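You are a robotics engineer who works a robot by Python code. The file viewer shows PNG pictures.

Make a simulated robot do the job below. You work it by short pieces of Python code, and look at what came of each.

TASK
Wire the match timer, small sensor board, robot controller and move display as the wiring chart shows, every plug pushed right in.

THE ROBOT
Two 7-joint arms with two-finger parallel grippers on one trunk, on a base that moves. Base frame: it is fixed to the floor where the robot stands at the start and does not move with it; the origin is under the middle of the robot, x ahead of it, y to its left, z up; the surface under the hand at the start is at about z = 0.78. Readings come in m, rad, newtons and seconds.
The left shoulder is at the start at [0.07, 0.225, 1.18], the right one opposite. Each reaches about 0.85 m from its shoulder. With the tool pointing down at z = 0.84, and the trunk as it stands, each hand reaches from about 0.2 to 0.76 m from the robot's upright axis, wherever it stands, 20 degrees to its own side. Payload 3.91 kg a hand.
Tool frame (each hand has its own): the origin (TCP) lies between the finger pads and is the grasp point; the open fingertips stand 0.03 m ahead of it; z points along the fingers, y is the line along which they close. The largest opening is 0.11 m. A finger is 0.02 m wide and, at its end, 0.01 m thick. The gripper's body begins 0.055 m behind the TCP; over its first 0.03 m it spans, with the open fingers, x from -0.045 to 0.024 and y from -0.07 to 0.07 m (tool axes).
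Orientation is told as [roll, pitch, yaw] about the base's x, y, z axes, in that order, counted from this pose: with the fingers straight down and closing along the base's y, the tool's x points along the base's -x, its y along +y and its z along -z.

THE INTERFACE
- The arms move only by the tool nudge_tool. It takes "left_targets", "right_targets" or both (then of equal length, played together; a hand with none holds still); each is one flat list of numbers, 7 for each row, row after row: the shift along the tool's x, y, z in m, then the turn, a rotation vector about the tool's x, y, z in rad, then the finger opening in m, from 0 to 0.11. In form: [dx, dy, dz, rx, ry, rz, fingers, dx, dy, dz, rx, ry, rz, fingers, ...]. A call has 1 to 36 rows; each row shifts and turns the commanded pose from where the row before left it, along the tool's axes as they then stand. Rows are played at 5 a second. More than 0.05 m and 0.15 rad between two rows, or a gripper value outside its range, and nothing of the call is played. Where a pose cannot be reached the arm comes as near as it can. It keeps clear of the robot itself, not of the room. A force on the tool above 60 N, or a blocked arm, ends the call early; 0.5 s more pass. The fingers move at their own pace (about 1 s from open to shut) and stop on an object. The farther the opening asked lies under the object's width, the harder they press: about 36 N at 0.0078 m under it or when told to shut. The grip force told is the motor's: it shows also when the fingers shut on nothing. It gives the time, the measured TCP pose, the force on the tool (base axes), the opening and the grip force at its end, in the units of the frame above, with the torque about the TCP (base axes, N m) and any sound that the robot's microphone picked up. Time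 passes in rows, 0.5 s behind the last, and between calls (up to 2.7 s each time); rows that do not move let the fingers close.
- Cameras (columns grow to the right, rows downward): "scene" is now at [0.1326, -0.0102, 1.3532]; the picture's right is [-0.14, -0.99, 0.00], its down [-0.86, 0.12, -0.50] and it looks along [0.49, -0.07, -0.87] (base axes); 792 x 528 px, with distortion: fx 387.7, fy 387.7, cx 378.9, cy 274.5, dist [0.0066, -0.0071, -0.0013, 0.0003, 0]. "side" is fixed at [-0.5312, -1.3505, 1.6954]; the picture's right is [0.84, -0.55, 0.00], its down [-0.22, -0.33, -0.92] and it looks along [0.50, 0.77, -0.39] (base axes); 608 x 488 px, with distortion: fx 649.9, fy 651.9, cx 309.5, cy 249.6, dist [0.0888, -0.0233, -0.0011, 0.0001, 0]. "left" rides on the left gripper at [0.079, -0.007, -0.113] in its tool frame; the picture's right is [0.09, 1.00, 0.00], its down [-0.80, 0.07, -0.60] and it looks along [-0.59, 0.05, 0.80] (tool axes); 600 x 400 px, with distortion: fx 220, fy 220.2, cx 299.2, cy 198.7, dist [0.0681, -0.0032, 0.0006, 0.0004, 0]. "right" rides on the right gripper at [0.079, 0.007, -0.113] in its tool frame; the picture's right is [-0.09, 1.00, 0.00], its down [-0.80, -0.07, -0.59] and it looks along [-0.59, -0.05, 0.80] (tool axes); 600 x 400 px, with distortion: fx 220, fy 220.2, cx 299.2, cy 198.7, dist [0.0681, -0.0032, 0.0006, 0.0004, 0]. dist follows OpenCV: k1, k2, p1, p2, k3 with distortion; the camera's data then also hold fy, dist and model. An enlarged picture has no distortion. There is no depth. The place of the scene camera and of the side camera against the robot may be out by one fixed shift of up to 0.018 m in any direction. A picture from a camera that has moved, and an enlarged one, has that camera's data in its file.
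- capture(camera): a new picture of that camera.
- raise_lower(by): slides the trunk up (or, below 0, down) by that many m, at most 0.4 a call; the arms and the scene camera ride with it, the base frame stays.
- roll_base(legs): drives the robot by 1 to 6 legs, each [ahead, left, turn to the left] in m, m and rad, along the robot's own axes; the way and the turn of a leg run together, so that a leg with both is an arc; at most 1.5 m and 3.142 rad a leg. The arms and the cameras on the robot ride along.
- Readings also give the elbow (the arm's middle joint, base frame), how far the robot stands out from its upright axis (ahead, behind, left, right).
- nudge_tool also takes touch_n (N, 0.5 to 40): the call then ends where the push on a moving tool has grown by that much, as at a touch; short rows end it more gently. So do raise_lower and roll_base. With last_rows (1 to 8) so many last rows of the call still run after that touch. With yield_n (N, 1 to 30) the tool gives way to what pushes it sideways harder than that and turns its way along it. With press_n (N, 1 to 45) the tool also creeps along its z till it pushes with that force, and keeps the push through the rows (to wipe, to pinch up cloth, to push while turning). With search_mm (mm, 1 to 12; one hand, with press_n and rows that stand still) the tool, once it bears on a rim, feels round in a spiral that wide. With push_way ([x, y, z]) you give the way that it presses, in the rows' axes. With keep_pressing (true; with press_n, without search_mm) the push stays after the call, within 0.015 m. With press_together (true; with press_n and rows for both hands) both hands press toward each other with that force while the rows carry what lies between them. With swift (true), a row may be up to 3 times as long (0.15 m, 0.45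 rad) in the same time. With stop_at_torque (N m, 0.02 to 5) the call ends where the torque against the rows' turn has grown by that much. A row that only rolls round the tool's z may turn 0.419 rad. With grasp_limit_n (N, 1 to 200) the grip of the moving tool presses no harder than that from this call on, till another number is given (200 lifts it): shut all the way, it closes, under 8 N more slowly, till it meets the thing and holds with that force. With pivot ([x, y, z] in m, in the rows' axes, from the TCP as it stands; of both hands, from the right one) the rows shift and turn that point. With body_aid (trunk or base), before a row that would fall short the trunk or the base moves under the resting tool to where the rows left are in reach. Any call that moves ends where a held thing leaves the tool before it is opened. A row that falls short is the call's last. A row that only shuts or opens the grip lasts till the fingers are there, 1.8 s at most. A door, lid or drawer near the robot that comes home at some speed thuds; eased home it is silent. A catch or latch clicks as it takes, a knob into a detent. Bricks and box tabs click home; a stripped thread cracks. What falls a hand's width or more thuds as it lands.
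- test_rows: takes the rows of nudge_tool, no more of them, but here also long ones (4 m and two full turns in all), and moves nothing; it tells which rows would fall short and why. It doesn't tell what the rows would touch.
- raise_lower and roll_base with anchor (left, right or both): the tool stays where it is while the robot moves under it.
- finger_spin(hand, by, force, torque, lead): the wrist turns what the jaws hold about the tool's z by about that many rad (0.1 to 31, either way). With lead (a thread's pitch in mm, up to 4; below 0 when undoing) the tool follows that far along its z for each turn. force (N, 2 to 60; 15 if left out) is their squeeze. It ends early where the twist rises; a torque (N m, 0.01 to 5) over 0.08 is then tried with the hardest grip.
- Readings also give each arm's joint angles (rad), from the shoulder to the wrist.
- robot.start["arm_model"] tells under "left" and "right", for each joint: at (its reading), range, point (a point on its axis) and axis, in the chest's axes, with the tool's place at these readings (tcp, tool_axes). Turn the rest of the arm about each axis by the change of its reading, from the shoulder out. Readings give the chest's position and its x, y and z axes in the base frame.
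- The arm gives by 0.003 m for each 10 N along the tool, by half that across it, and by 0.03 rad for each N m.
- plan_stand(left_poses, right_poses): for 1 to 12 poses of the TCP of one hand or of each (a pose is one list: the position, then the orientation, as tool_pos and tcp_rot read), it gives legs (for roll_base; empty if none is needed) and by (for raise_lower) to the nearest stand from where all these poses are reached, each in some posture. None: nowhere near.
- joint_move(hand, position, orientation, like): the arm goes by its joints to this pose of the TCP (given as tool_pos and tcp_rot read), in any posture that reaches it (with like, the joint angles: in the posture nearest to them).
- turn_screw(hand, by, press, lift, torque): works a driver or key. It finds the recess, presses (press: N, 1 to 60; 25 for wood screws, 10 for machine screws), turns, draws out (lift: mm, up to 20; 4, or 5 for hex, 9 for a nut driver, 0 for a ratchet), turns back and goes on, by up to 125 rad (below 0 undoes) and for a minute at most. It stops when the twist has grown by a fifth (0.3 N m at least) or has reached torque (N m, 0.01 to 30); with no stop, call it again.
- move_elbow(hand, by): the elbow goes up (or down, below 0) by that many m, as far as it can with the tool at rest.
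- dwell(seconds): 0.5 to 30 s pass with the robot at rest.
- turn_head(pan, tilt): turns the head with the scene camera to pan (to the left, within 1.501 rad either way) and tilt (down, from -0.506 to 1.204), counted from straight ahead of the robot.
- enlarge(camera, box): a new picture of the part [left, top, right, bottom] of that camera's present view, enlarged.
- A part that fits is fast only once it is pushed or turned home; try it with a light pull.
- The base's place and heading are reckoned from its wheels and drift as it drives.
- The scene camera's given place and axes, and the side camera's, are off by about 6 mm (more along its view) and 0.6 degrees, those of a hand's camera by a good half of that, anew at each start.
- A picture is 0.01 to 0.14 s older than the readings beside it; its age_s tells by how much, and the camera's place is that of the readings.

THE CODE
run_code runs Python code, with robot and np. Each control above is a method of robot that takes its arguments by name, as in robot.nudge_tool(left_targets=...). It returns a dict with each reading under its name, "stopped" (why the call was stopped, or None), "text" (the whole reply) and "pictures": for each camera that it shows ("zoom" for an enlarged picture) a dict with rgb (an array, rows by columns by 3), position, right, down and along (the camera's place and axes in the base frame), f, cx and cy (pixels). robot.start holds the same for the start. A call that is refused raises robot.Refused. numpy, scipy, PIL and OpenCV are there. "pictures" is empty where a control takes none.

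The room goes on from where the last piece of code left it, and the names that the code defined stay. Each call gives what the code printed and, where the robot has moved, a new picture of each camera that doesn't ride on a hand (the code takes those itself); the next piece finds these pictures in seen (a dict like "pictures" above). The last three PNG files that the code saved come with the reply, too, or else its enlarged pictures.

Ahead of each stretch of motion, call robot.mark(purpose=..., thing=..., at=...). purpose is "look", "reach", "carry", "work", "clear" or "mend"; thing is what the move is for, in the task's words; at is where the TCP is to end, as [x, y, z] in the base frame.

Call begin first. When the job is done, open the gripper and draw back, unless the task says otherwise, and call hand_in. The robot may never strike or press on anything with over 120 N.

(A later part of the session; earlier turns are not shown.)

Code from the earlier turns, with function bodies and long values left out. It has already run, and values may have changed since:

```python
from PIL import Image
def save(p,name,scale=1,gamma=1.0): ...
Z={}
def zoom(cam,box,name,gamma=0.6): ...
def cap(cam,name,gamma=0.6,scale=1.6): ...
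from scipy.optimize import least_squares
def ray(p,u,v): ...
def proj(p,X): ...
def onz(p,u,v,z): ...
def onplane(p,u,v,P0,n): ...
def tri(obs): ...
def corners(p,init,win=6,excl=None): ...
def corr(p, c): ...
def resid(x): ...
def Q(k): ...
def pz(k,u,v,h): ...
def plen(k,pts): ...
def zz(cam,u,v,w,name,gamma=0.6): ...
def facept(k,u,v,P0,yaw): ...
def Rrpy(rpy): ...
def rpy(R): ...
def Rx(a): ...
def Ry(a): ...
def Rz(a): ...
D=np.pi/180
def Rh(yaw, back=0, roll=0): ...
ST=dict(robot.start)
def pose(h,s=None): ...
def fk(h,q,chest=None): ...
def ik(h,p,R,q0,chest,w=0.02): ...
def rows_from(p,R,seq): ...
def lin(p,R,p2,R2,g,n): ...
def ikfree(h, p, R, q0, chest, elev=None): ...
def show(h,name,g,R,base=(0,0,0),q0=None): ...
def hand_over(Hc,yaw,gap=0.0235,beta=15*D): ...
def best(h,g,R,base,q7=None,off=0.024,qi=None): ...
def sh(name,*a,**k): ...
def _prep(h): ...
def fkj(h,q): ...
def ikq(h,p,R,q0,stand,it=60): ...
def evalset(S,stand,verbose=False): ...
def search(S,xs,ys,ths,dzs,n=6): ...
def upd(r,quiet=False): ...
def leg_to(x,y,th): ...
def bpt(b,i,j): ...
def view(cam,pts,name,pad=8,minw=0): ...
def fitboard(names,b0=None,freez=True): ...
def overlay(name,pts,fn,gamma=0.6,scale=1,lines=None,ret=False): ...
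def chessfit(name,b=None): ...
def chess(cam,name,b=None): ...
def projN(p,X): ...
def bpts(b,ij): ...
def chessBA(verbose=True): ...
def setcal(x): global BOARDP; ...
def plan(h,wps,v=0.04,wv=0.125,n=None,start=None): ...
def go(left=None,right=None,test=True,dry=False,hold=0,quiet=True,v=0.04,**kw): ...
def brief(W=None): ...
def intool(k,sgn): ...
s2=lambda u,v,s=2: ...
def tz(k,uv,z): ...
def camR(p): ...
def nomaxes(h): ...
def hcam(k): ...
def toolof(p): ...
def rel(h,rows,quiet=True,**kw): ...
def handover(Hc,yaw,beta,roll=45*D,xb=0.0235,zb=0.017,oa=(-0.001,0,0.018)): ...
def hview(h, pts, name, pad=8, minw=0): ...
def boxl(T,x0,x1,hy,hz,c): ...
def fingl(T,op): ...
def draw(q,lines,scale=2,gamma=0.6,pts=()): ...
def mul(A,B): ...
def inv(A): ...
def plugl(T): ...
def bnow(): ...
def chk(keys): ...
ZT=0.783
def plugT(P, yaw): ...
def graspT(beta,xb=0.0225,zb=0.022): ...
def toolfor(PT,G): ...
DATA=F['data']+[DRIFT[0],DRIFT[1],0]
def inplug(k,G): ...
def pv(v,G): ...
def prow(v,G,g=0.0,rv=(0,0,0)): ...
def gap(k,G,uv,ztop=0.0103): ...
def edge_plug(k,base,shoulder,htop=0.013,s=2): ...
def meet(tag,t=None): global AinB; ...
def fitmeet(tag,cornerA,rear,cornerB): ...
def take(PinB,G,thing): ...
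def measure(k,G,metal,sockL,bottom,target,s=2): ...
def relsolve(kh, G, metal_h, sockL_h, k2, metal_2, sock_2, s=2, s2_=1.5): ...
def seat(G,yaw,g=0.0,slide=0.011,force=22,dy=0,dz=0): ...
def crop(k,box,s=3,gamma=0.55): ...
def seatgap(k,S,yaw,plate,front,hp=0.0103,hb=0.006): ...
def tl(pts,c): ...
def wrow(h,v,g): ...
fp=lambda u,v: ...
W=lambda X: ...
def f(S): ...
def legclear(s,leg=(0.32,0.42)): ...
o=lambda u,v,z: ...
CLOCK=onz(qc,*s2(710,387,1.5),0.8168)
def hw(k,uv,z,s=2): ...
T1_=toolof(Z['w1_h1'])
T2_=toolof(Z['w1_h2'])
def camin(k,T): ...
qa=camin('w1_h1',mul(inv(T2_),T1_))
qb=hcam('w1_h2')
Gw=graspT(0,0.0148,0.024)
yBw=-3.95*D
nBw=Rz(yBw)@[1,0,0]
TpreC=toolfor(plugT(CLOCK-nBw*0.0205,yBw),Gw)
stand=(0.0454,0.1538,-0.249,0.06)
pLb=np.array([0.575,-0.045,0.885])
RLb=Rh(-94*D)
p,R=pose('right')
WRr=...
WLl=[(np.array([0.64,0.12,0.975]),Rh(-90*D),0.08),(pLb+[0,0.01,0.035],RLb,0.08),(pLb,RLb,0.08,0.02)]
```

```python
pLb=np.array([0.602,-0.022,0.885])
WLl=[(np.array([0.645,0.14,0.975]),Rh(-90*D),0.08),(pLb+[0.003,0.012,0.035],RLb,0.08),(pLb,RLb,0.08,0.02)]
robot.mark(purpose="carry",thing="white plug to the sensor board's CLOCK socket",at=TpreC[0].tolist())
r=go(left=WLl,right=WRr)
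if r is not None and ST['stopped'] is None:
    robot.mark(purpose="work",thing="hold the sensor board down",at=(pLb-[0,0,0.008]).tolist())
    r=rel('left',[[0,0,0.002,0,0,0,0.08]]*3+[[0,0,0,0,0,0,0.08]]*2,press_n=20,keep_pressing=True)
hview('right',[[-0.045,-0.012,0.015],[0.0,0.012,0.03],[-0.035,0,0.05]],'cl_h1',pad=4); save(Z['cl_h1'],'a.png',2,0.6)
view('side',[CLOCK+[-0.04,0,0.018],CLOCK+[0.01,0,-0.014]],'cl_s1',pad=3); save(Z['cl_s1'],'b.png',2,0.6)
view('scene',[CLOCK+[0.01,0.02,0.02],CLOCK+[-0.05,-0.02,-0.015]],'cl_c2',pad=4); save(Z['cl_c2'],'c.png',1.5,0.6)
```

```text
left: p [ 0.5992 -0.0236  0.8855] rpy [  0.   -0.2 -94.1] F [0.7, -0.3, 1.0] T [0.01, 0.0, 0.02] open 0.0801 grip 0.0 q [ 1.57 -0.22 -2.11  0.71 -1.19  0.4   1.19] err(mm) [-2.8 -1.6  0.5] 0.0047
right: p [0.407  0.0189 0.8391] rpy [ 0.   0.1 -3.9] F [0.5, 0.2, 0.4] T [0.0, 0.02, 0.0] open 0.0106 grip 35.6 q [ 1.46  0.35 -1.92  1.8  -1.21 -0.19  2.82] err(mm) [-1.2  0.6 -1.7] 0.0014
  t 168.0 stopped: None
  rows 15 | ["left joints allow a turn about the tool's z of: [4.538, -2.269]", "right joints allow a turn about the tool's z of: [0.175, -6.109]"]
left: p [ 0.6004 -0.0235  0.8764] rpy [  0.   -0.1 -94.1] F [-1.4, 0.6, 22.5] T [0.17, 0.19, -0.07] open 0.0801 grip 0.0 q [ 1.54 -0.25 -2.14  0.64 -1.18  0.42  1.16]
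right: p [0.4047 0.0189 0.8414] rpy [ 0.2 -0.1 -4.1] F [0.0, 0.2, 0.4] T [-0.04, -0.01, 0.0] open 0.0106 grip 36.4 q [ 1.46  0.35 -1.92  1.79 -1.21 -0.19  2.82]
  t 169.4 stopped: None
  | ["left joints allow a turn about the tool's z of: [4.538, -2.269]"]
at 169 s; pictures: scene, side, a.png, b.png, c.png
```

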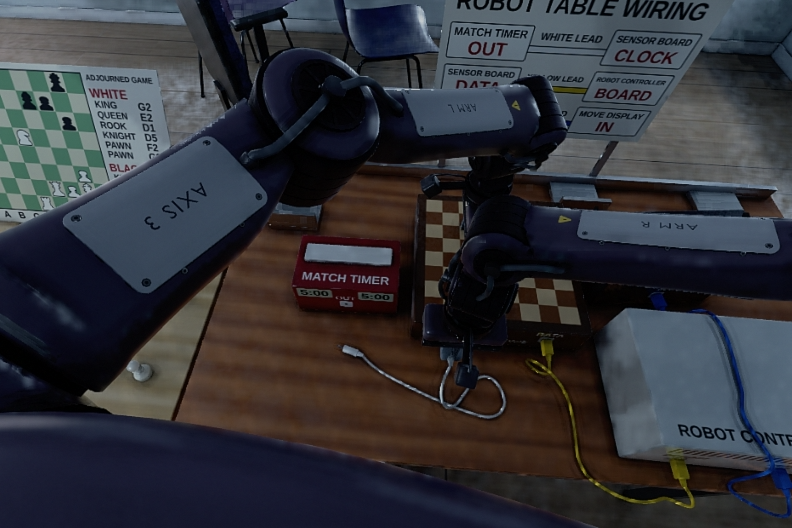

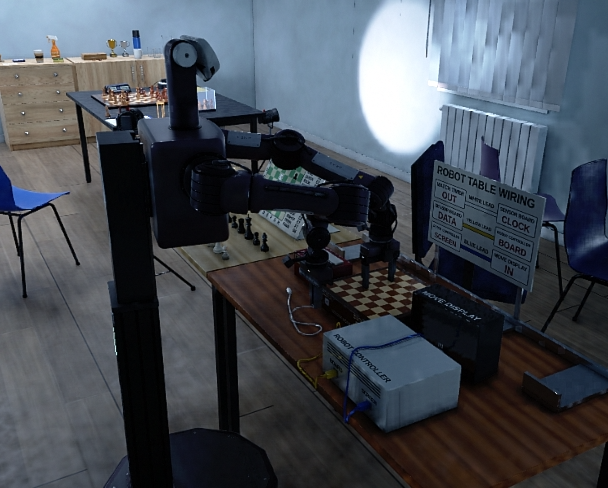

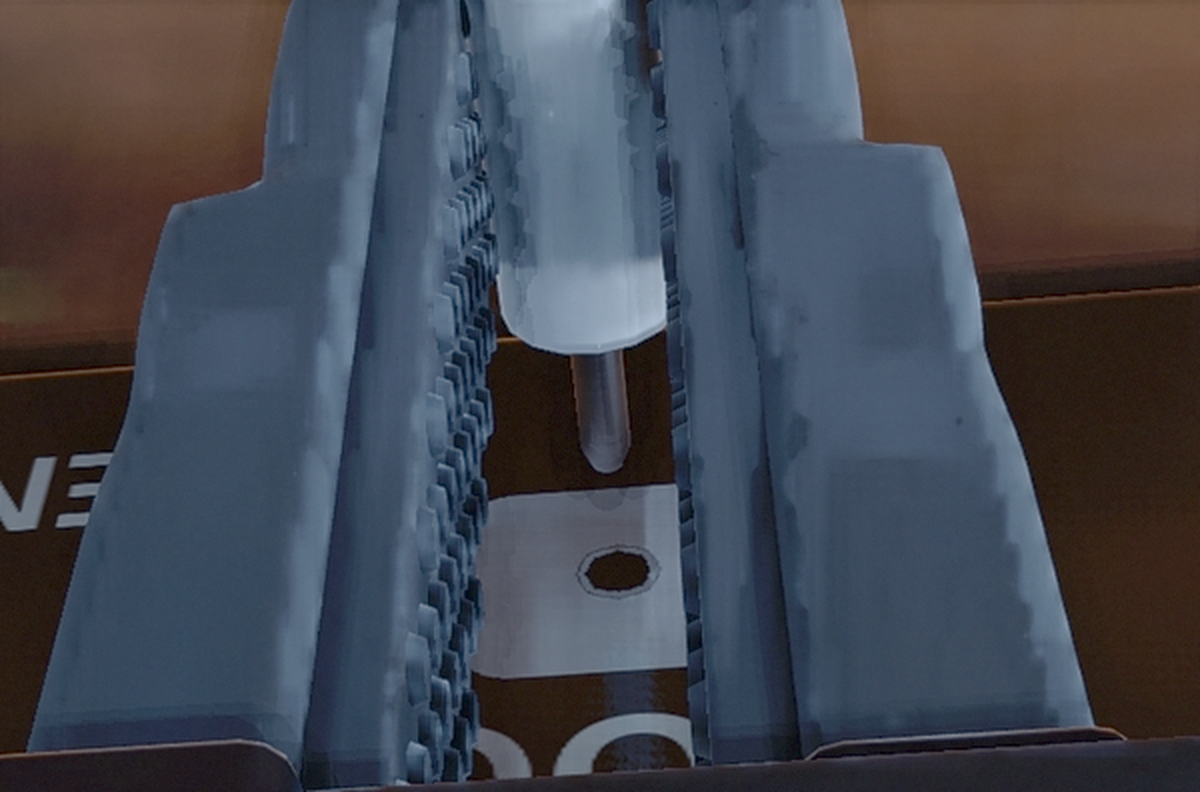

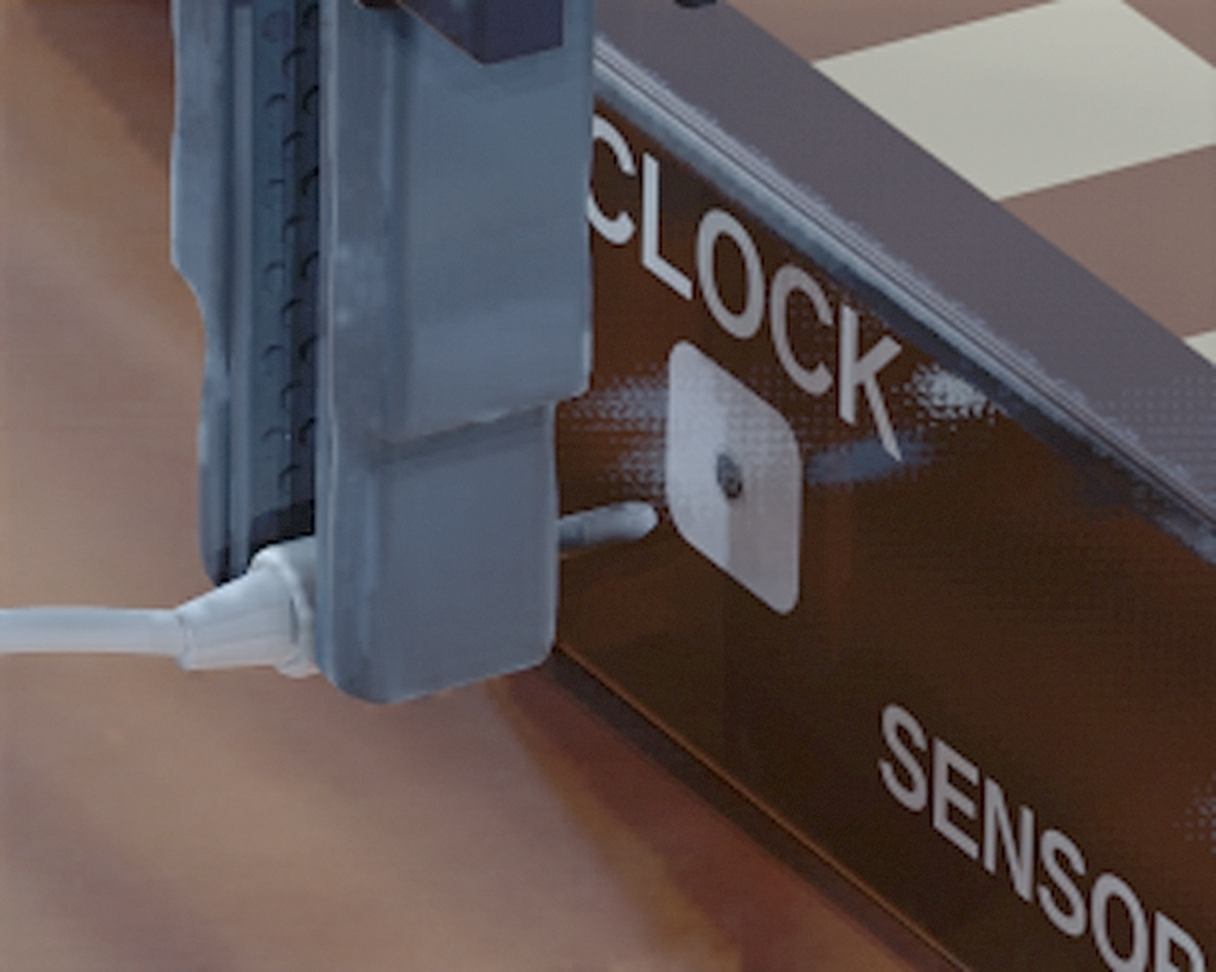

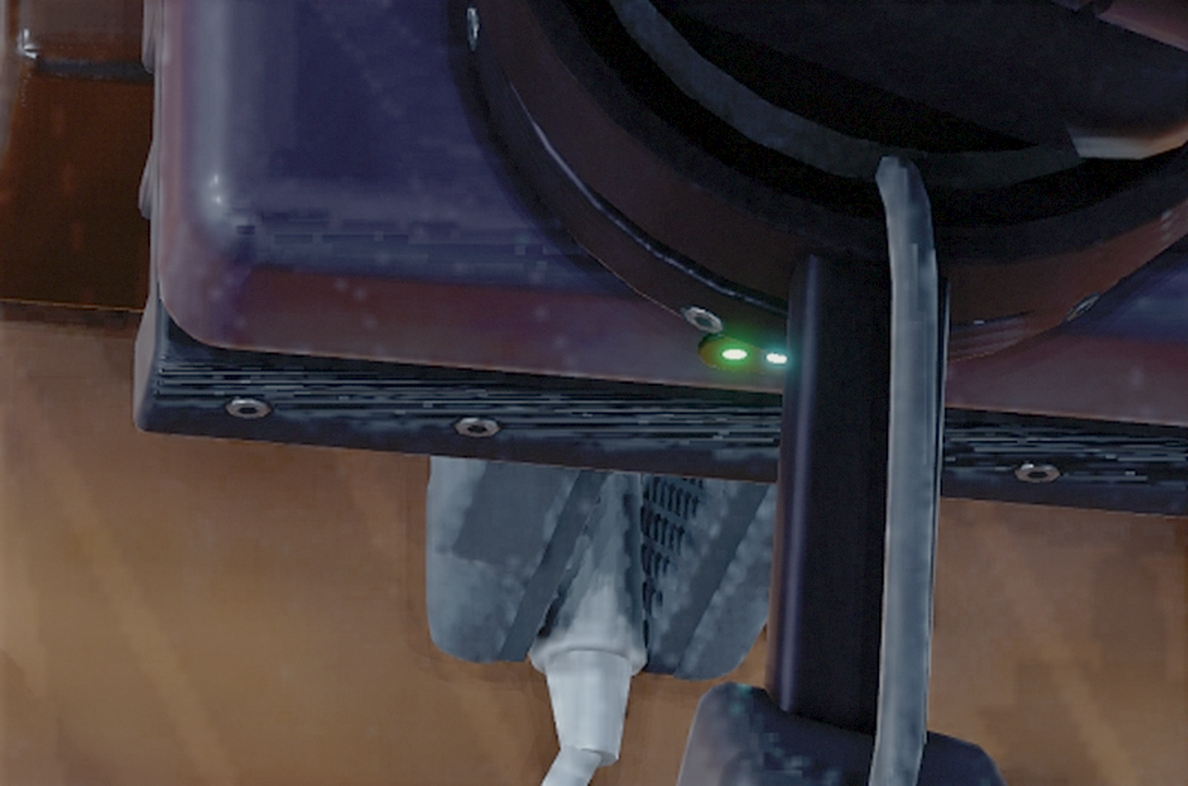

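```python
def pinsolve(kh,G,pin_h,hole_h,k2,pin_2,hole_2,boot_2=None,s=2):
    q=inplug(kh,G); M=onplane(q,*s2(*pin_h,s),[0,0,0],[0,0,1]); TP=mul(pose('right'),G); W=lambda X:TP[0]+TP[1]@X; q2=Q(k2)
    def f(S):
        return list(proj(q,S)-s2(*hole_h,s))+list((proj(q2,W(S))-proj(q2,W(M)))-(np.array(hole_2)-np.array(pin_2))/s)
    s_=least_squares(f,[0.022,0,0],x_scale=0.01); print('hole',1000*s_.x,'pin',1000*M,'rel',1000*(s_.x-M),s_.fun.round(1))
    if boot_2 is not None:
        def g(x): return (proj(q2,W(np.array([x[0],M[1],x[1]])))-proj(q2,W(M)))-(np.array(boot_2)-np.array(pin_2))/s
        b=least_squares(g,[-0.035,0],x_scale=0.01).x; print('boot',1000*b,'pitch up deg',np.arctan2(-b[1],M[0]-b[0])/D)
    return s_.x-M
dC=pinsolve('cl_h1',Gw,(605,450),(618,572),'cl_s1',(640,517),(728,475),(183,641))
TP=mul(pose('right'),Gw); print('by map',1000*TP[1].T@(CLOCK-TP[0]), Z['cl_h1']['f'])
q=inplug('cl_h1',Gw); print([1000*onplane(q,*s2(*uv),[0,0,ZT+0.001-TP[0][2]],[0,0,1]) for uv in [(10,378),(1190,287)]])
```

```text
hole [20.7483  0.3281  1.8833] pin [11.377   0.1717  0.    ] rel [9.3713 0.1564 1.8833] [-0.   0.1 -0.1  0.1]
boot [-36.432   -0.6149] pitch up deg 0.7369147830840664
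by map [24.0423 -0.3128 -0.638 ] 1179.4
[array([ 24.6   , -50.7197, -33.4149]), array([ 24.1068,  47.7644, -33.4149])]
at 169 s; pictures: none, as the robot has not moved
```

```python
robot.mark(purpose="work",thing="push the white plug into CLOCK",at=(pose('right')[0]+nBw*0.021+[0,0,0.002]).tolist())
pC0=mul(pose('right'),Gw)[0]
r=rel('right',[prow([0.003,dC[1],dC[2]],Gw)]+[prow([0.003,0,0],Gw)]*3+[prow([0.002,0,0],Gw)],touch_n=9)
w=Rz(yBw).T@(mul(pose('right'),Gw)[0]-pC0); print('slid',w)
if w[0]>0.0105:
    r=rel('right',[prow([0,0,0],Gw)]*7,press_n=20,push_way=pv([1,0,0],Gw).tolist())
    print('in all',Rz(yBw).T@(mul(pose('right'),Gw)[0]-pC0))
hview('right',[[-0.045,-0.012,0.015],[0.0,0.012,0.03],[-0.035,0,0.05]],'cl_h2',pad=4); save(Z['cl_h2'],'a.png',2,0.6)
view('side',[CLOCK+[-0.04,0,0.018],CLOCK+[0.01,0,-0.014]],'cl_s2',pad=3); save(Z['cl_s2'],'b.png',2,0.6)
```

```text
left: p [ 0.6004 -0.0235  0.8764] rpy [  0.   -0.1 -94.1] F [-0.2, -0.7, 18.5] T [0.17, 0.19, -0.02] open 0.0801 grip 0.0 q [ 1.54 -0.25 -2.14  0.64 -1.18  0.42  1.16]
right: p [0.4189 0.0179 0.8432] rpy [ 0.2  0.  -4. ] F [-3.1, 0.3, 1.7] T [0.03, -0.01, 0.02] open 0.0106 grip 36.1 q [ 1.46  0.33 -1.91  1.74 -1.21 -0.17  2.79]
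  t 170.7 stopped: None
  | ["right joints allow a turn about the tool's z of: [0.349, -6.109]"]
slid [ 0.0142 -0.      0.0018]
left: p [ 0.6004 -0.0235  0.8764] rpy [  0.   -0.1 -94.1] F [4.4, -1.5, 18.2] T [0.13, 0.28, -0.04] open 0.0801 grip 0.0 q [ 1.53 -0.26 -2.15  0.62 -1.18  0.43  1.16]
right: p [0.4291 0.0166 0.8436] rpy [ 0.1  1.  -3.7] F [-18.4, 1.1, 7.2] T [0.06, 0.3, -0.02] open 0.0106 grip 36.3 q [ 1.46  0.31 -1.91  1.68 -1.22 -0.13  2.75]
  t 172.3 stopped: None
  | ["right joints allow a turn about the tool's z of: [0.349, -6.109]", 'heard: snap']
in all [ 0.0241 -0.0006  0.0019]
at 172 s; pictures: scene, side, a.png, b.png
```

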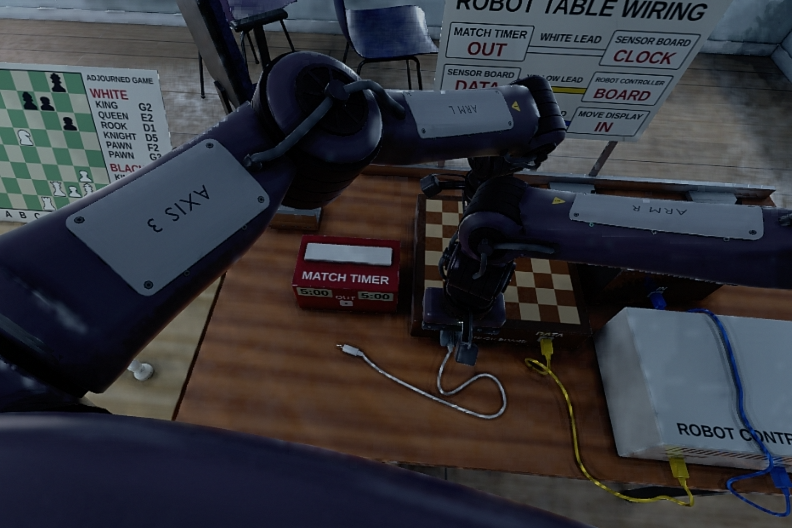

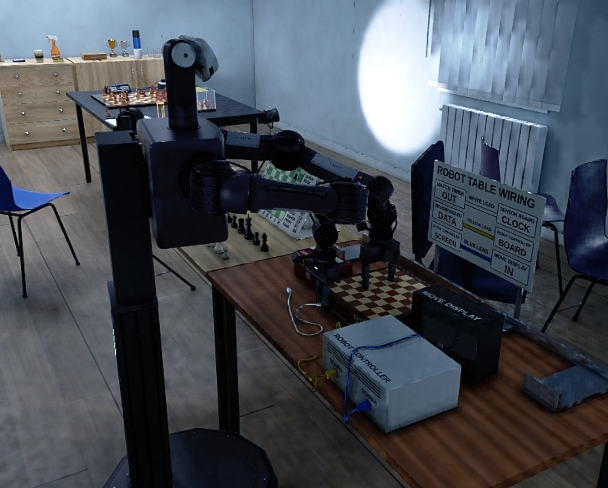

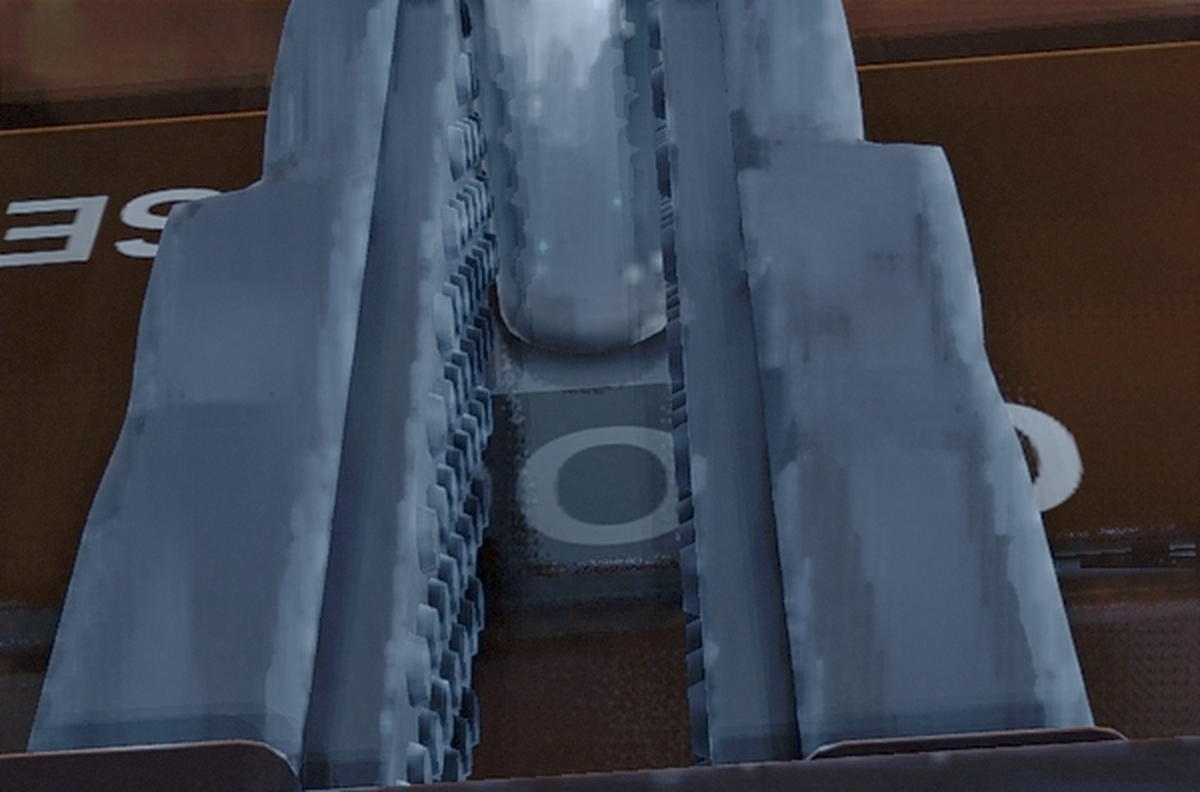

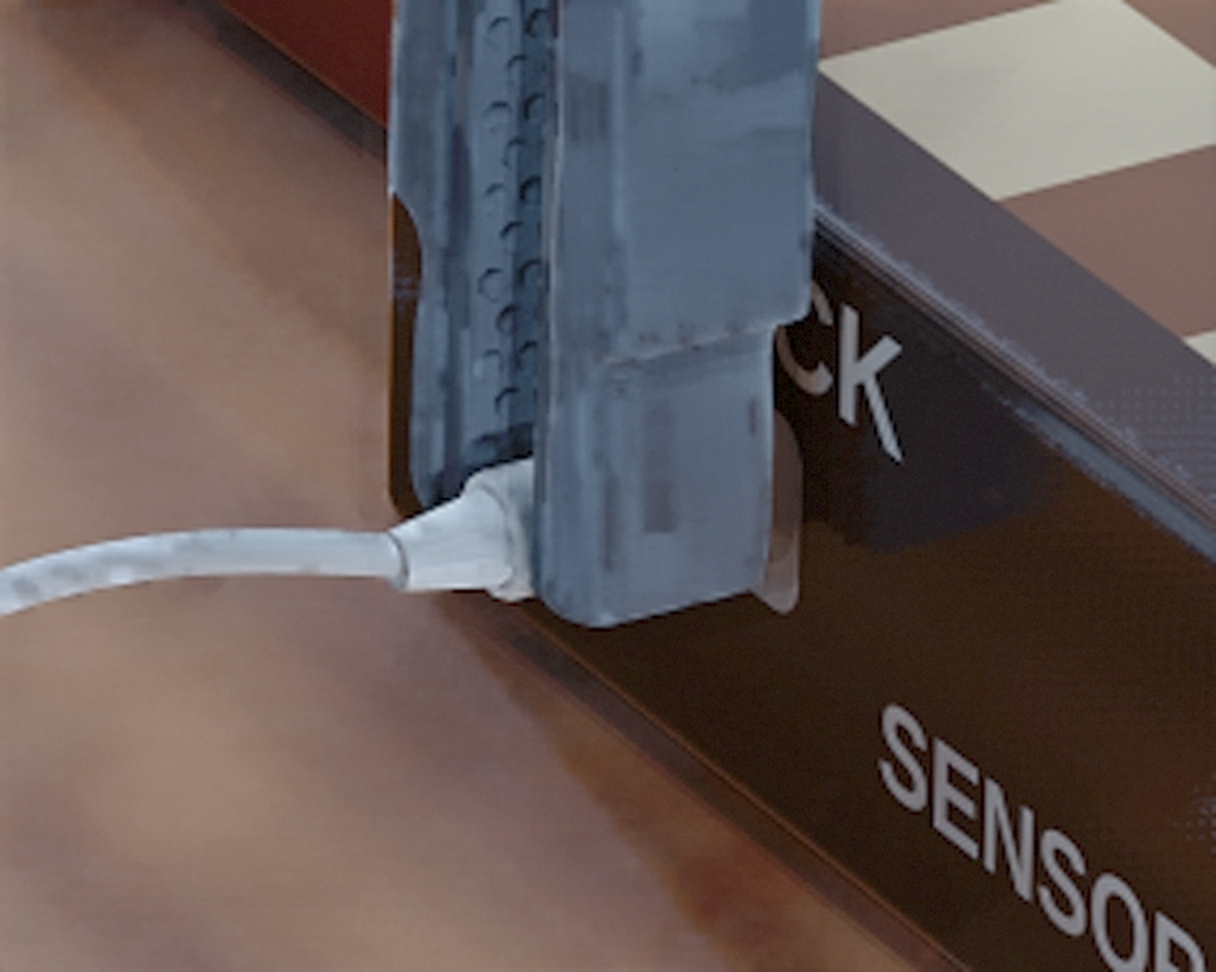

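```python
robot.mark(purpose="work",thing="light pull on the white plug in CLOCK",at=pose('right')[0].tolist())
pS=mul(pose('right'),Gw)[0]
r=rel('right',[prow([0,0,0],Gw,0)]*2,press_n=1,push_way=pv([1,0,0],Gw).tolist())
print('moved',Rz(yBw).T@(mul(pose('right'),Gw)[0]-pS))
r=rel('right',[prow([0,0,0],Gw,0)]*3,press_n=2.5,push_way=pv([-1,0,0],Gw).tolist())
print('moved',Rz(yBw).T@(mul(pose('right'),Gw)[0]-pS), ST.get('right_mean force'))
view('side',[CLOCK+[-0.04,0,0.018],CLOCK+[0.01,0,-0.014]],'cl_s3',pad=3)
hview('right',[[-0.045,-0.012,0.015],[0.0,0.012,0.03],[-0.035,0,0.05]],'cl_h3',pad=4)
Image.fromarray(np.vstack([np.hstack([crop('cl_s2',(170,200,420,330),3,0.6),crop('cl_s3',(170,200,420,330),3,0.6)]),np.hstack([crop('cl_h2',(170,120,420,250),3,0.6),crop('cl_h3',(170,120,420,250),3,0.6)])])).save('a.png')
view('scene',[DATA+[-0.06,0.04,0.02],DATA+[0.005,-0.03,-0.025]],'da_c2',pad=4); save(Z['da_c2'],'b.png',1.5,0.5)
```

```text
left: p [ 0.6004 -0.0235  0.8764] rpy [  0.   -0.1 -94.1] F [-1.2, -0.5, 21.9] T [0.13, 0.15, -0.06] open 0.0801 grip 0.1 q [ 1.53 -0.26 -2.14  0.63 -1.18  0.42  1.16]
right: p [0.4288 0.0167 0.8433] rpy [ 0.1  0.1 -4.1] F [-6.2, -0.2, 4.5] T [0.01, 0.06, -0.02] open 0.0106 grip 35.8 q [ 1.46  0.32 -1.91  1.7  -1.22 -0.15  2.76]
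  t 173.0 stopped: None
  | ["right joints allow a turn about the tool's z of: [0.349, -6.109]"]
moved [ 0.0001  0.     -0.0001]
left: p [ 0.6004 -0.0236  0.8764] rpy [  0.   -0.1 -94.1] F [-4.0, 2.0, 20.8] T [0.16, 0.14, -0.07] open 0.0801 grip 0.1 q [ 1.54 -0.25 -2.13  0.65 -1.18  0.41  1.17]
right: p [0.4283 0.0177 0.8426] rpy [ 0.2 -0.4 -4.2] F [5.6, -0.9, -0.1] T [0.02, -0.07, 0.0] open 0.0106 grip 36.1 q [ 1.46  0.33 -1.91  1.72 -1.22 -0.17  2.78]
  t 173.8 stopped: None
  | ["right joints allow a turn about the tool's z of: [0.349, -6.109]"]
moved [-0.0003  0.0009 -0.0006] [2.45, 0.61, -0.77]
at 174 s; pictures: scene, side, a.png, b.png
```

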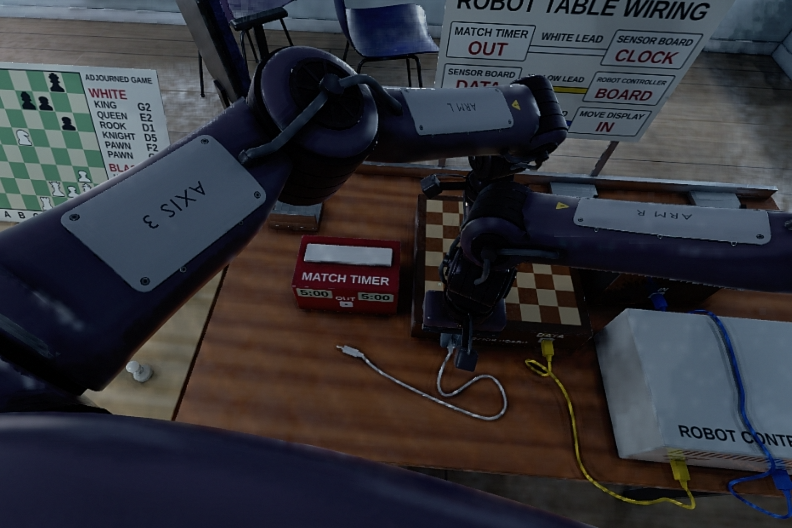

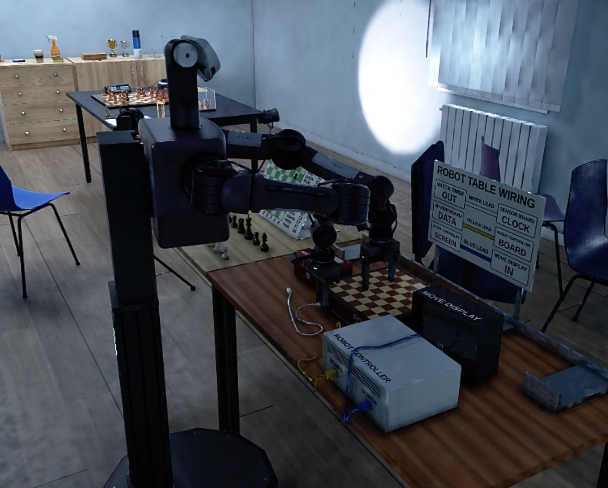

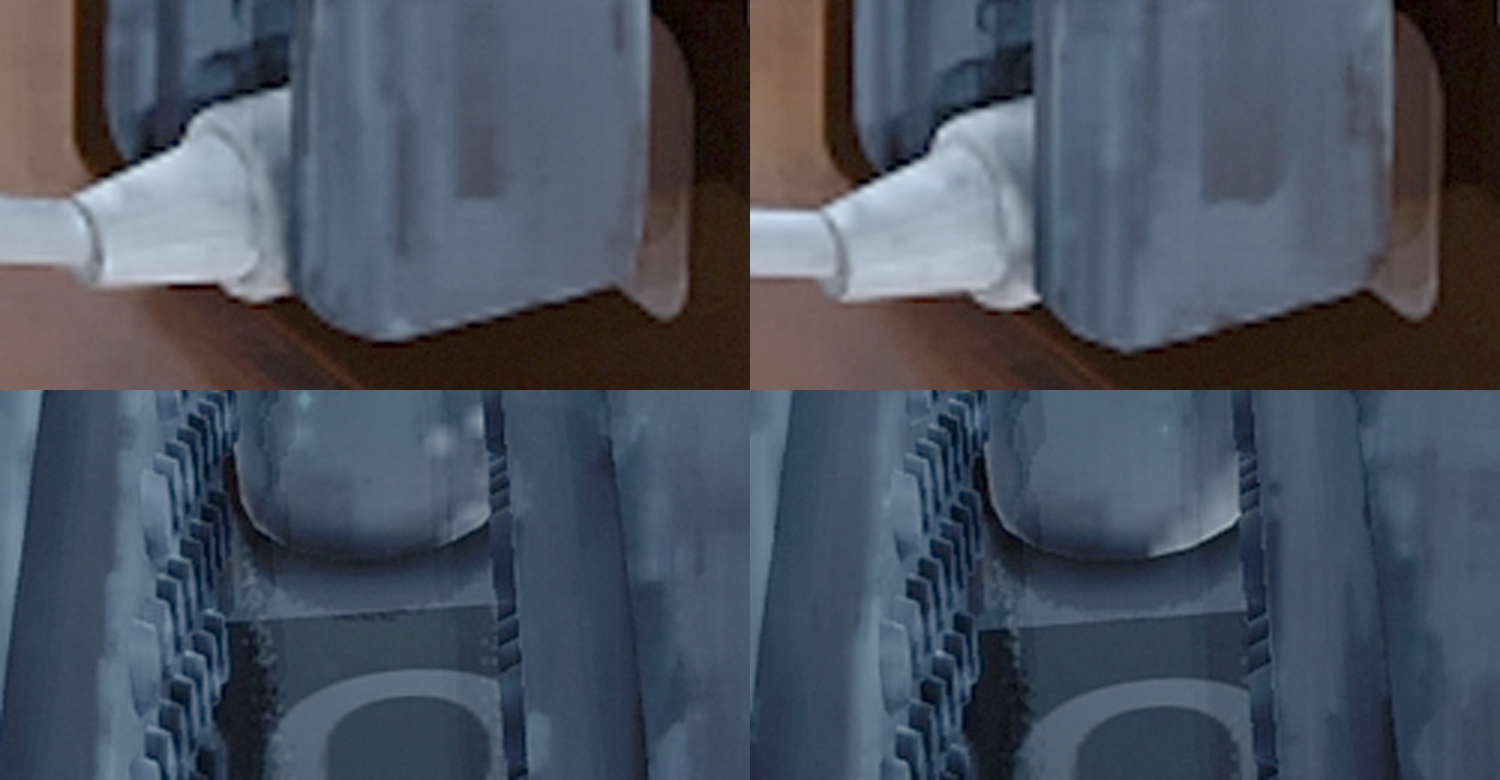

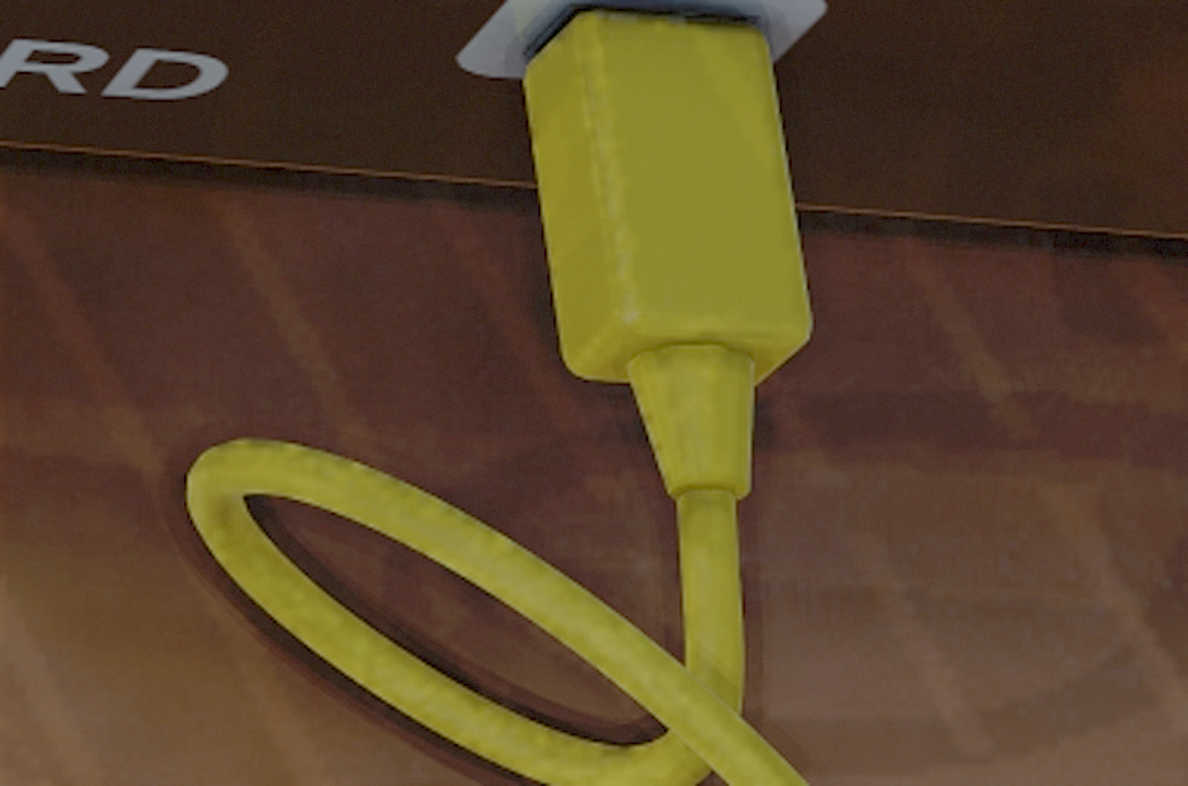

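```python
qd=Q('da_c2'); o=lambda u,v: onz(qd,*s2(u,v,1.5),0.8228)
fr=(o(590,12)+o(762,27))/2; re=(o(628,318)+o(808,333))/2; print(fr,re,np.arctan2(*(fr-re)[1::-1])/D)
robot.mark(purpose="work",thing="press the white plug home in CLOCK",at=pose('right')[0].tolist())
r=rel('right',[prow([0.005,0,0],Gw),prow([0.005,0,0],Gw),prow([0,0,0],Gw),prow([0,0,0],Gw)])
hview('right',[[-0.045,-0.012,0.015],[0.0,0.012,0.03],[-0.035,0,0.05]],'cl_h4',pad=4)
Image.fromarray(np.hstack([crop(k,(220,120,370,250),3,0.6) for k in['cl_h2','cl_h3','cl_h4']])).save('a.png')
```

```text
[ 0.4313 -0.1438  0.8228] [ 0.4068 -0.1415  0.8228] -5.436322501950785
left: p [ 0.6004 -0.0235  0.8764] rpy [  0.   -0.1 -94.1] F [1.7, 0.5, 22.6] T [0.19, 0.31, -0.03] open 0.0801 grip 0.1 q [ 1.53 -0.26 -2.15  0.61 -1.18  0.43  1.15]
right: p [0.4291 0.0181 0.8433] rpy [ 0.1  0.7 -3.7] F [-12.8, 2.9, 1.9] T [0.11, 0.25, 0.0] open 0.0106 grip 36.1 q [ 1.45  0.32 -1.9   1.69 -1.22 -0.14  2.75]
  t 174.8 stopped: None
  | ["right joints allow a turn about the tool's z of: [0.349, -6.109]"]
at 175 s; pictures: scene, side, a.png
```

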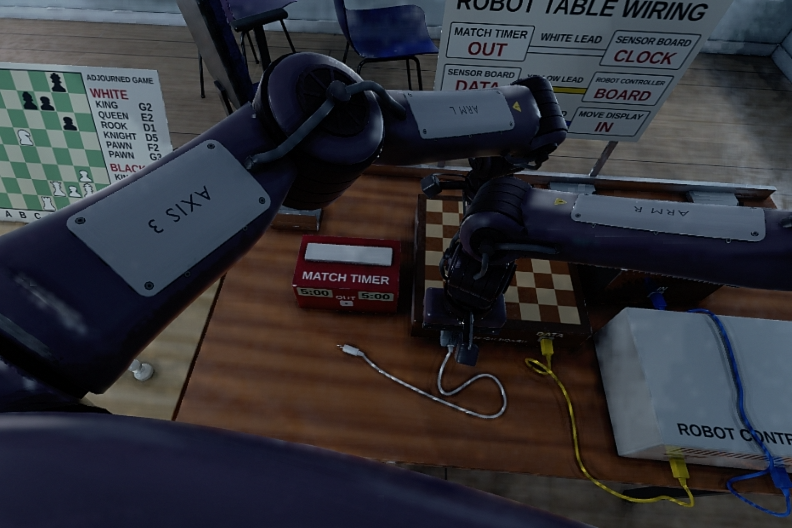

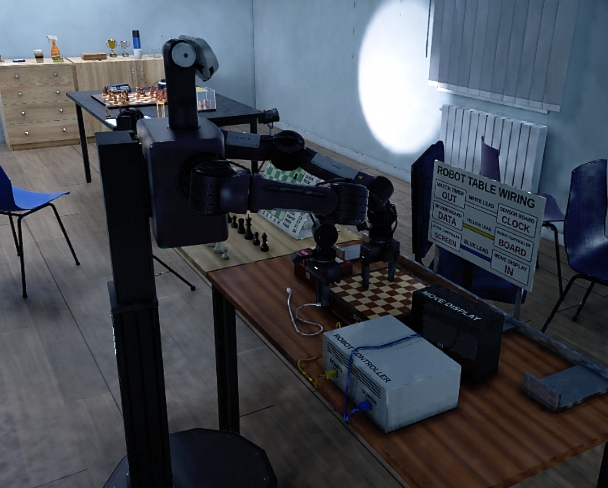

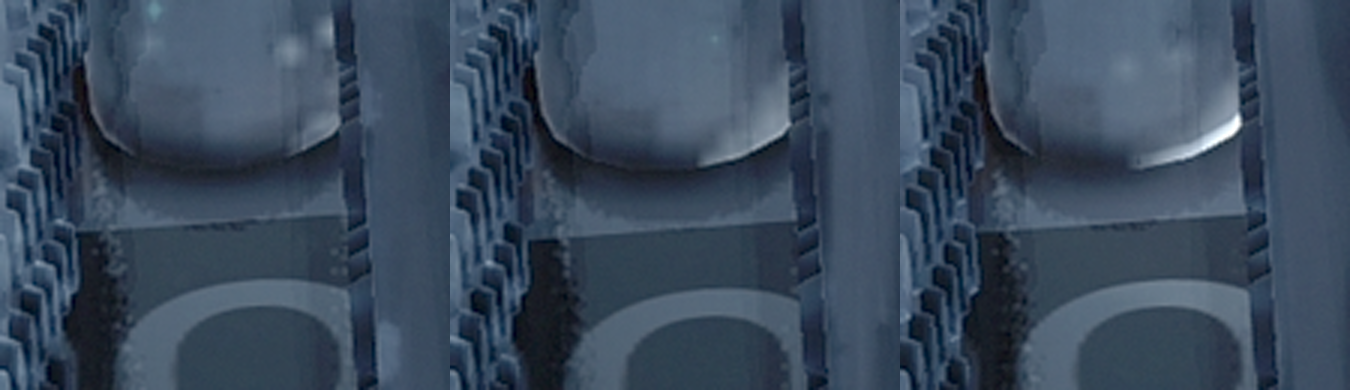

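```python
robot.mark(purpose="clear",thing="white plug in CLOCK",at=(pose('right')[0]+[0,0,0.025]).tolist())
r=rel('right',[prow([-0.006,0,0],Gw),prow([0,0,0],Gw,0.03)])
Gd=graspT(0,0.0155,0.022); Td=toolfor(plugT([0.4317,-0.1428,0.819],yBw),Gd); print(Td[0])
robot.mark(purpose="reach",thing="yellow plug in DATA",at=Td[0].tolist())
p,R=pose('right')
r=go(right=[(p+[-0.003,0,0.022],R,0.03,0.02),((p+Td[0])/2+[-0.005,0,0.036],Td[1],0.03),(Td[0]+[-0.002,0,0.022],Td[1],0.03),(Td[0],Td[1],0.03,0.015)])
hview('right',[[-0.035,-0.02,0.02],[0.025,0.02,0.03],[0,0,0.01]],'da_h1',pad=6); save(Z['da_h1'],'a.png',2,0.6)
view('side',[CLOCK+[-0.04,0,0.018],CLOCK+[0.01,0,-0.014]],'cl_s4',pad=3); save(Z['cl_s4'],'b.png',2,0.6)
```

```text
left: p [ 0.6004 -0.0236  0.8764] rpy [  0.   -0.1 -94.1] F [-1.3, 0.8, 19.2] T [0.14, 0.12, -0.04] open 0.0801 grip 0.0 q [ 1.54 -0.25 -2.13  0.65 -1.18  0.41  1.16]
right: p [0.4298 0.0157 0.8415] rpy [ 0.2 -0.2 -4.3] F [-1.2, -0.4, 0.1] T [-0.02, -0.03, 0.01] open 0.0295 grip 0.1 q [ 1.45  0.33 -1.9   1.71 -1.22 -0.17  2.76]
  t 176.3 stopped: None
  | ["right joints allow a turn about the tool's z of: [0.349, -6.109]"]
[ 0.4162 -0.1417  0.841 ]
left: p [ 0.6004 -0.0236  0.8764] rpy [  0.   -0.1 -94.1] F [-1.3, 0.3, 18.3] T [0.14, 0.19, -0.04] open 0.0801 grip 0.0 q [ 1.55 -0.24 -2.13  0.66 -1.19  0.41  1.17]
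right: p [ 0.4182 -0.1415  0.8406] rpy [-0.3  0.2 -3.8] F [0.3, 0.3, 0.0] T [0.02, 0.01, 0.01] open 0.0295 grip 0.1 q [ 1.53  0.76 -1.98  1.8  -1.16 -0.13  2.42] err(mm) [ 2.   0.2 -0.4] 0.0073
  t 178.5 stopped: None
  rows 9 | ["right joints allow a turn about the tool's z of: [0.698, -5.585]"]
at 179 s; pictures: scene, side, a.png, b.png
```

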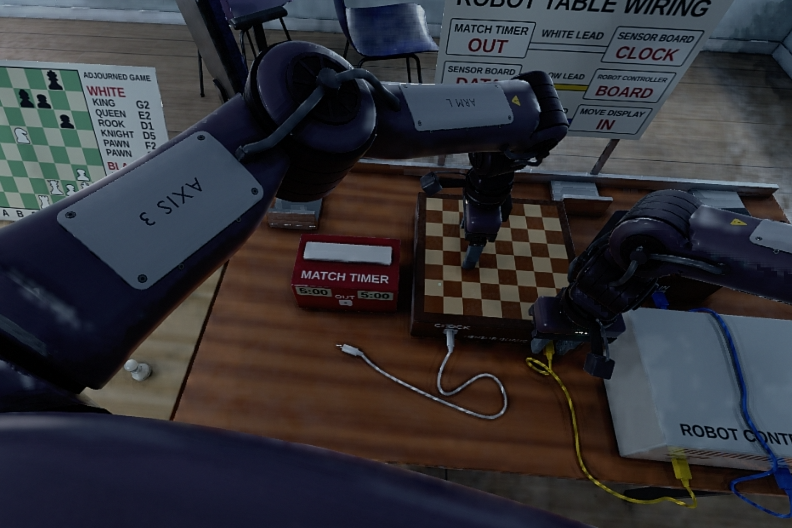

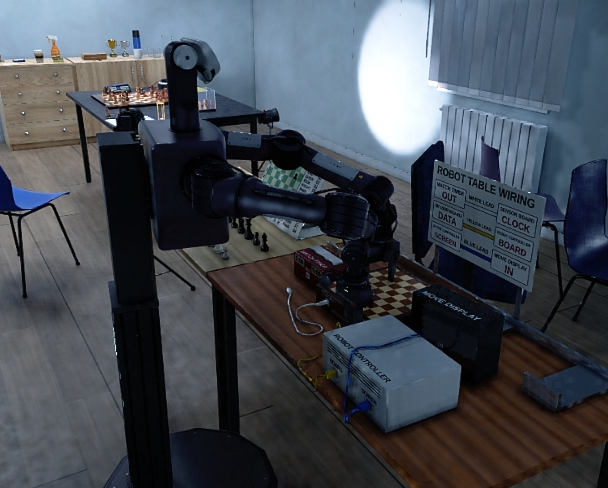

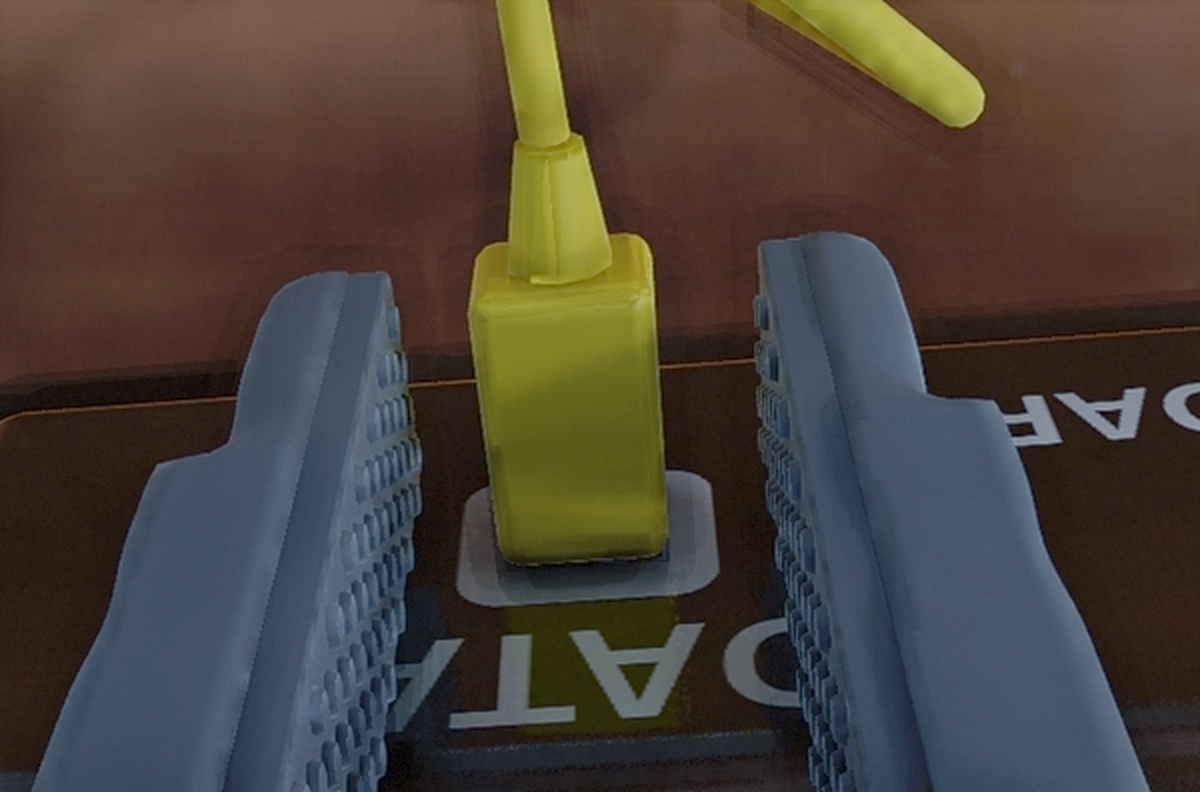

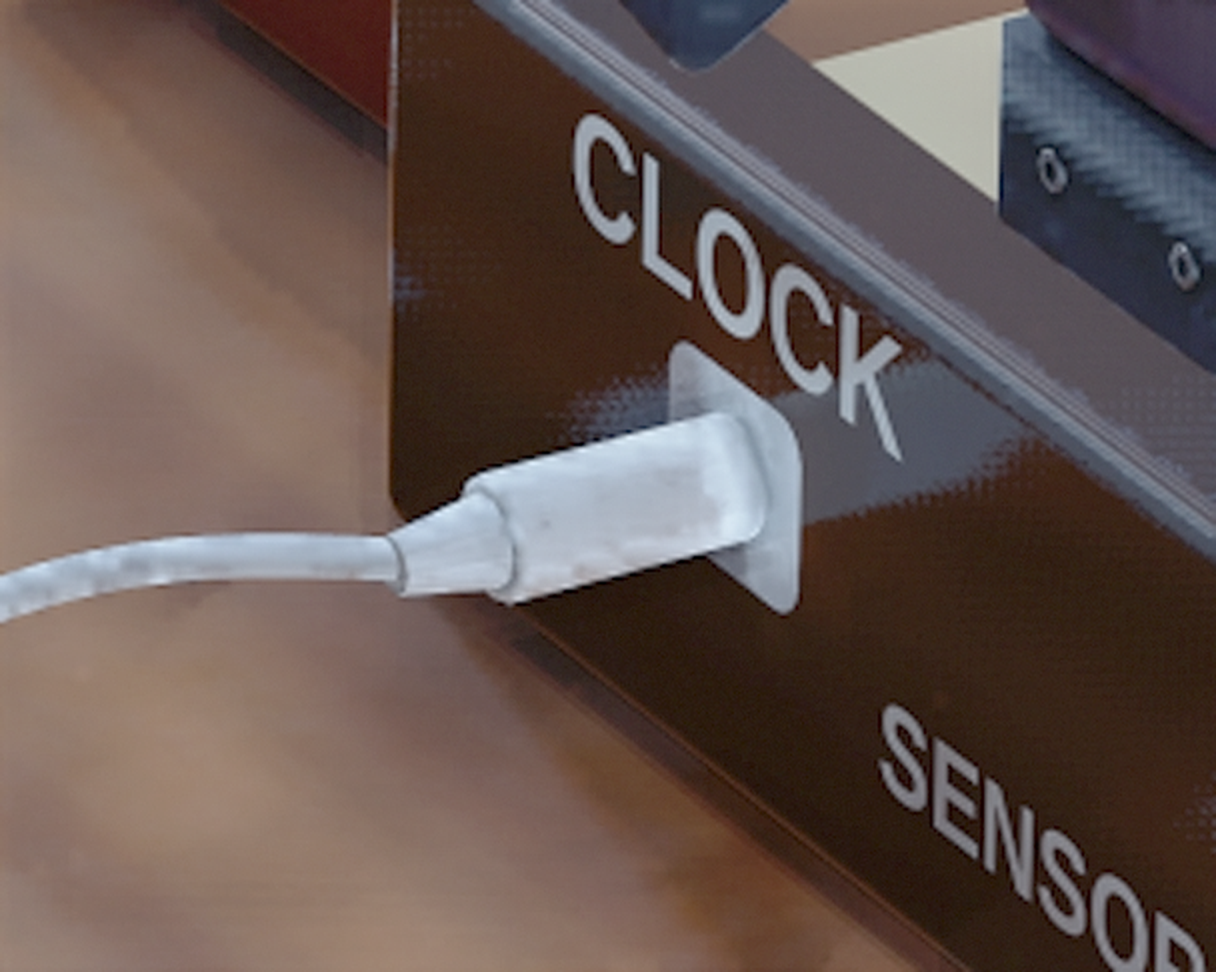

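```python
q=inplug('da_h1',Gd); c_=np.array([onplane(q,*s2(*uv),[0,0,0.006],[0,0,1]) for uv in [(500,562),(667,552),(470,313),(655,296)]]); print(1000*c_)
dy=float(c_[:,1].mean()); dx=float(c_[:2,0].mean())
robot.mark(purpose="work",thing="press the yellow plug home in DATA",at=(pose('right')[0]+nBw*0.001).tolist())
r=rel('right',[prow([min(dx,0),np.clip(dy,-0.002,0.002),0],Gd,0.03),prow([0,0,0],Gd,0.0)])
hview('right',[[-0.03,-0.012,0.015],[0.0,0.012,0.03]],'da_h2',pad=4)
pS=mul(pose('right'),Gd)[0]
r=rel('right',[prow([0,0,0],Gd)]*5,press_n=16,push_way=pv([1,0,0],Gd).tolist())
print('moved',Rz(yBw).T@(mul(pose('right'),Gd)[0]-pS))
hview('right',[[-0.03,-0.012,0.015],[0.0,0.012,0.03]],'da_h3',pad=4)
Image.fromarray(np.hstack([crop(k,(170,100,430,400),3,0.6) for k in['da_h2','da_h3']])).save('a.png')
```

```text
[[ -3.8208  -8.0151   6.    ]
 [ -3.6019   6.1198   6.    ]
 [-27.1009  -7.6436   6.    ]
 [-27.2798   6.5817   6.    ]]
left: p [ 0.6004 -0.0236  0.8764] rpy [  0.   -0.1 -94.1] F [-1.6, 1.1, 21.0] T [0.14, 0.17, -0.06] open 0.0801 grip 0.0 q [ 1.55 -0.24 -2.13  0.66 -1.19  0.41  1.16]
right: p [ 0.413  -0.1404  0.8417] rpy [-0.2  0.2 -3.8] F [0.5, -0.4, -0.5] T [0.0, -0.03, -0.02] open 0.0138 grip 36.2 q [ 1.53  0.77 -1.98  1.82 -1.16 -0.14  2.42]
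  t 179.4 stopped: None
  | ["right joints allow a turn about the tool's z of: [0.698, -5.585]"]
left: p [ 0.6004 -0.0236  0.8764] rpy [  0.   -0.1 -94.1] F [1.9, 0.8, 20.4] T [0.18, 0.31, -0.09] open 0.0801 grip 0.0 q [ 1.54 -0.26 -2.14  0.63 -1.19  0.43  1.15]
right: p [ 0.4143 -0.1425  0.8434] rpy [-0.2  1.4 -3.6] F [-17.7, -1.0, 6.6] T [0.03, 0.38, -0.03] open 0.0137 grip 35.9 q [ 1.53  0.75 -1.98  1.78 -1.17 -0.11  2.41]
  t 180.6 stopped: None
  | ["right joints allow a turn about the tool's z of: [0.698, -5.585]"]
moved [ 0.001  -0.002   0.0014]
at 181 s; pictures: scene, side, a.png
```

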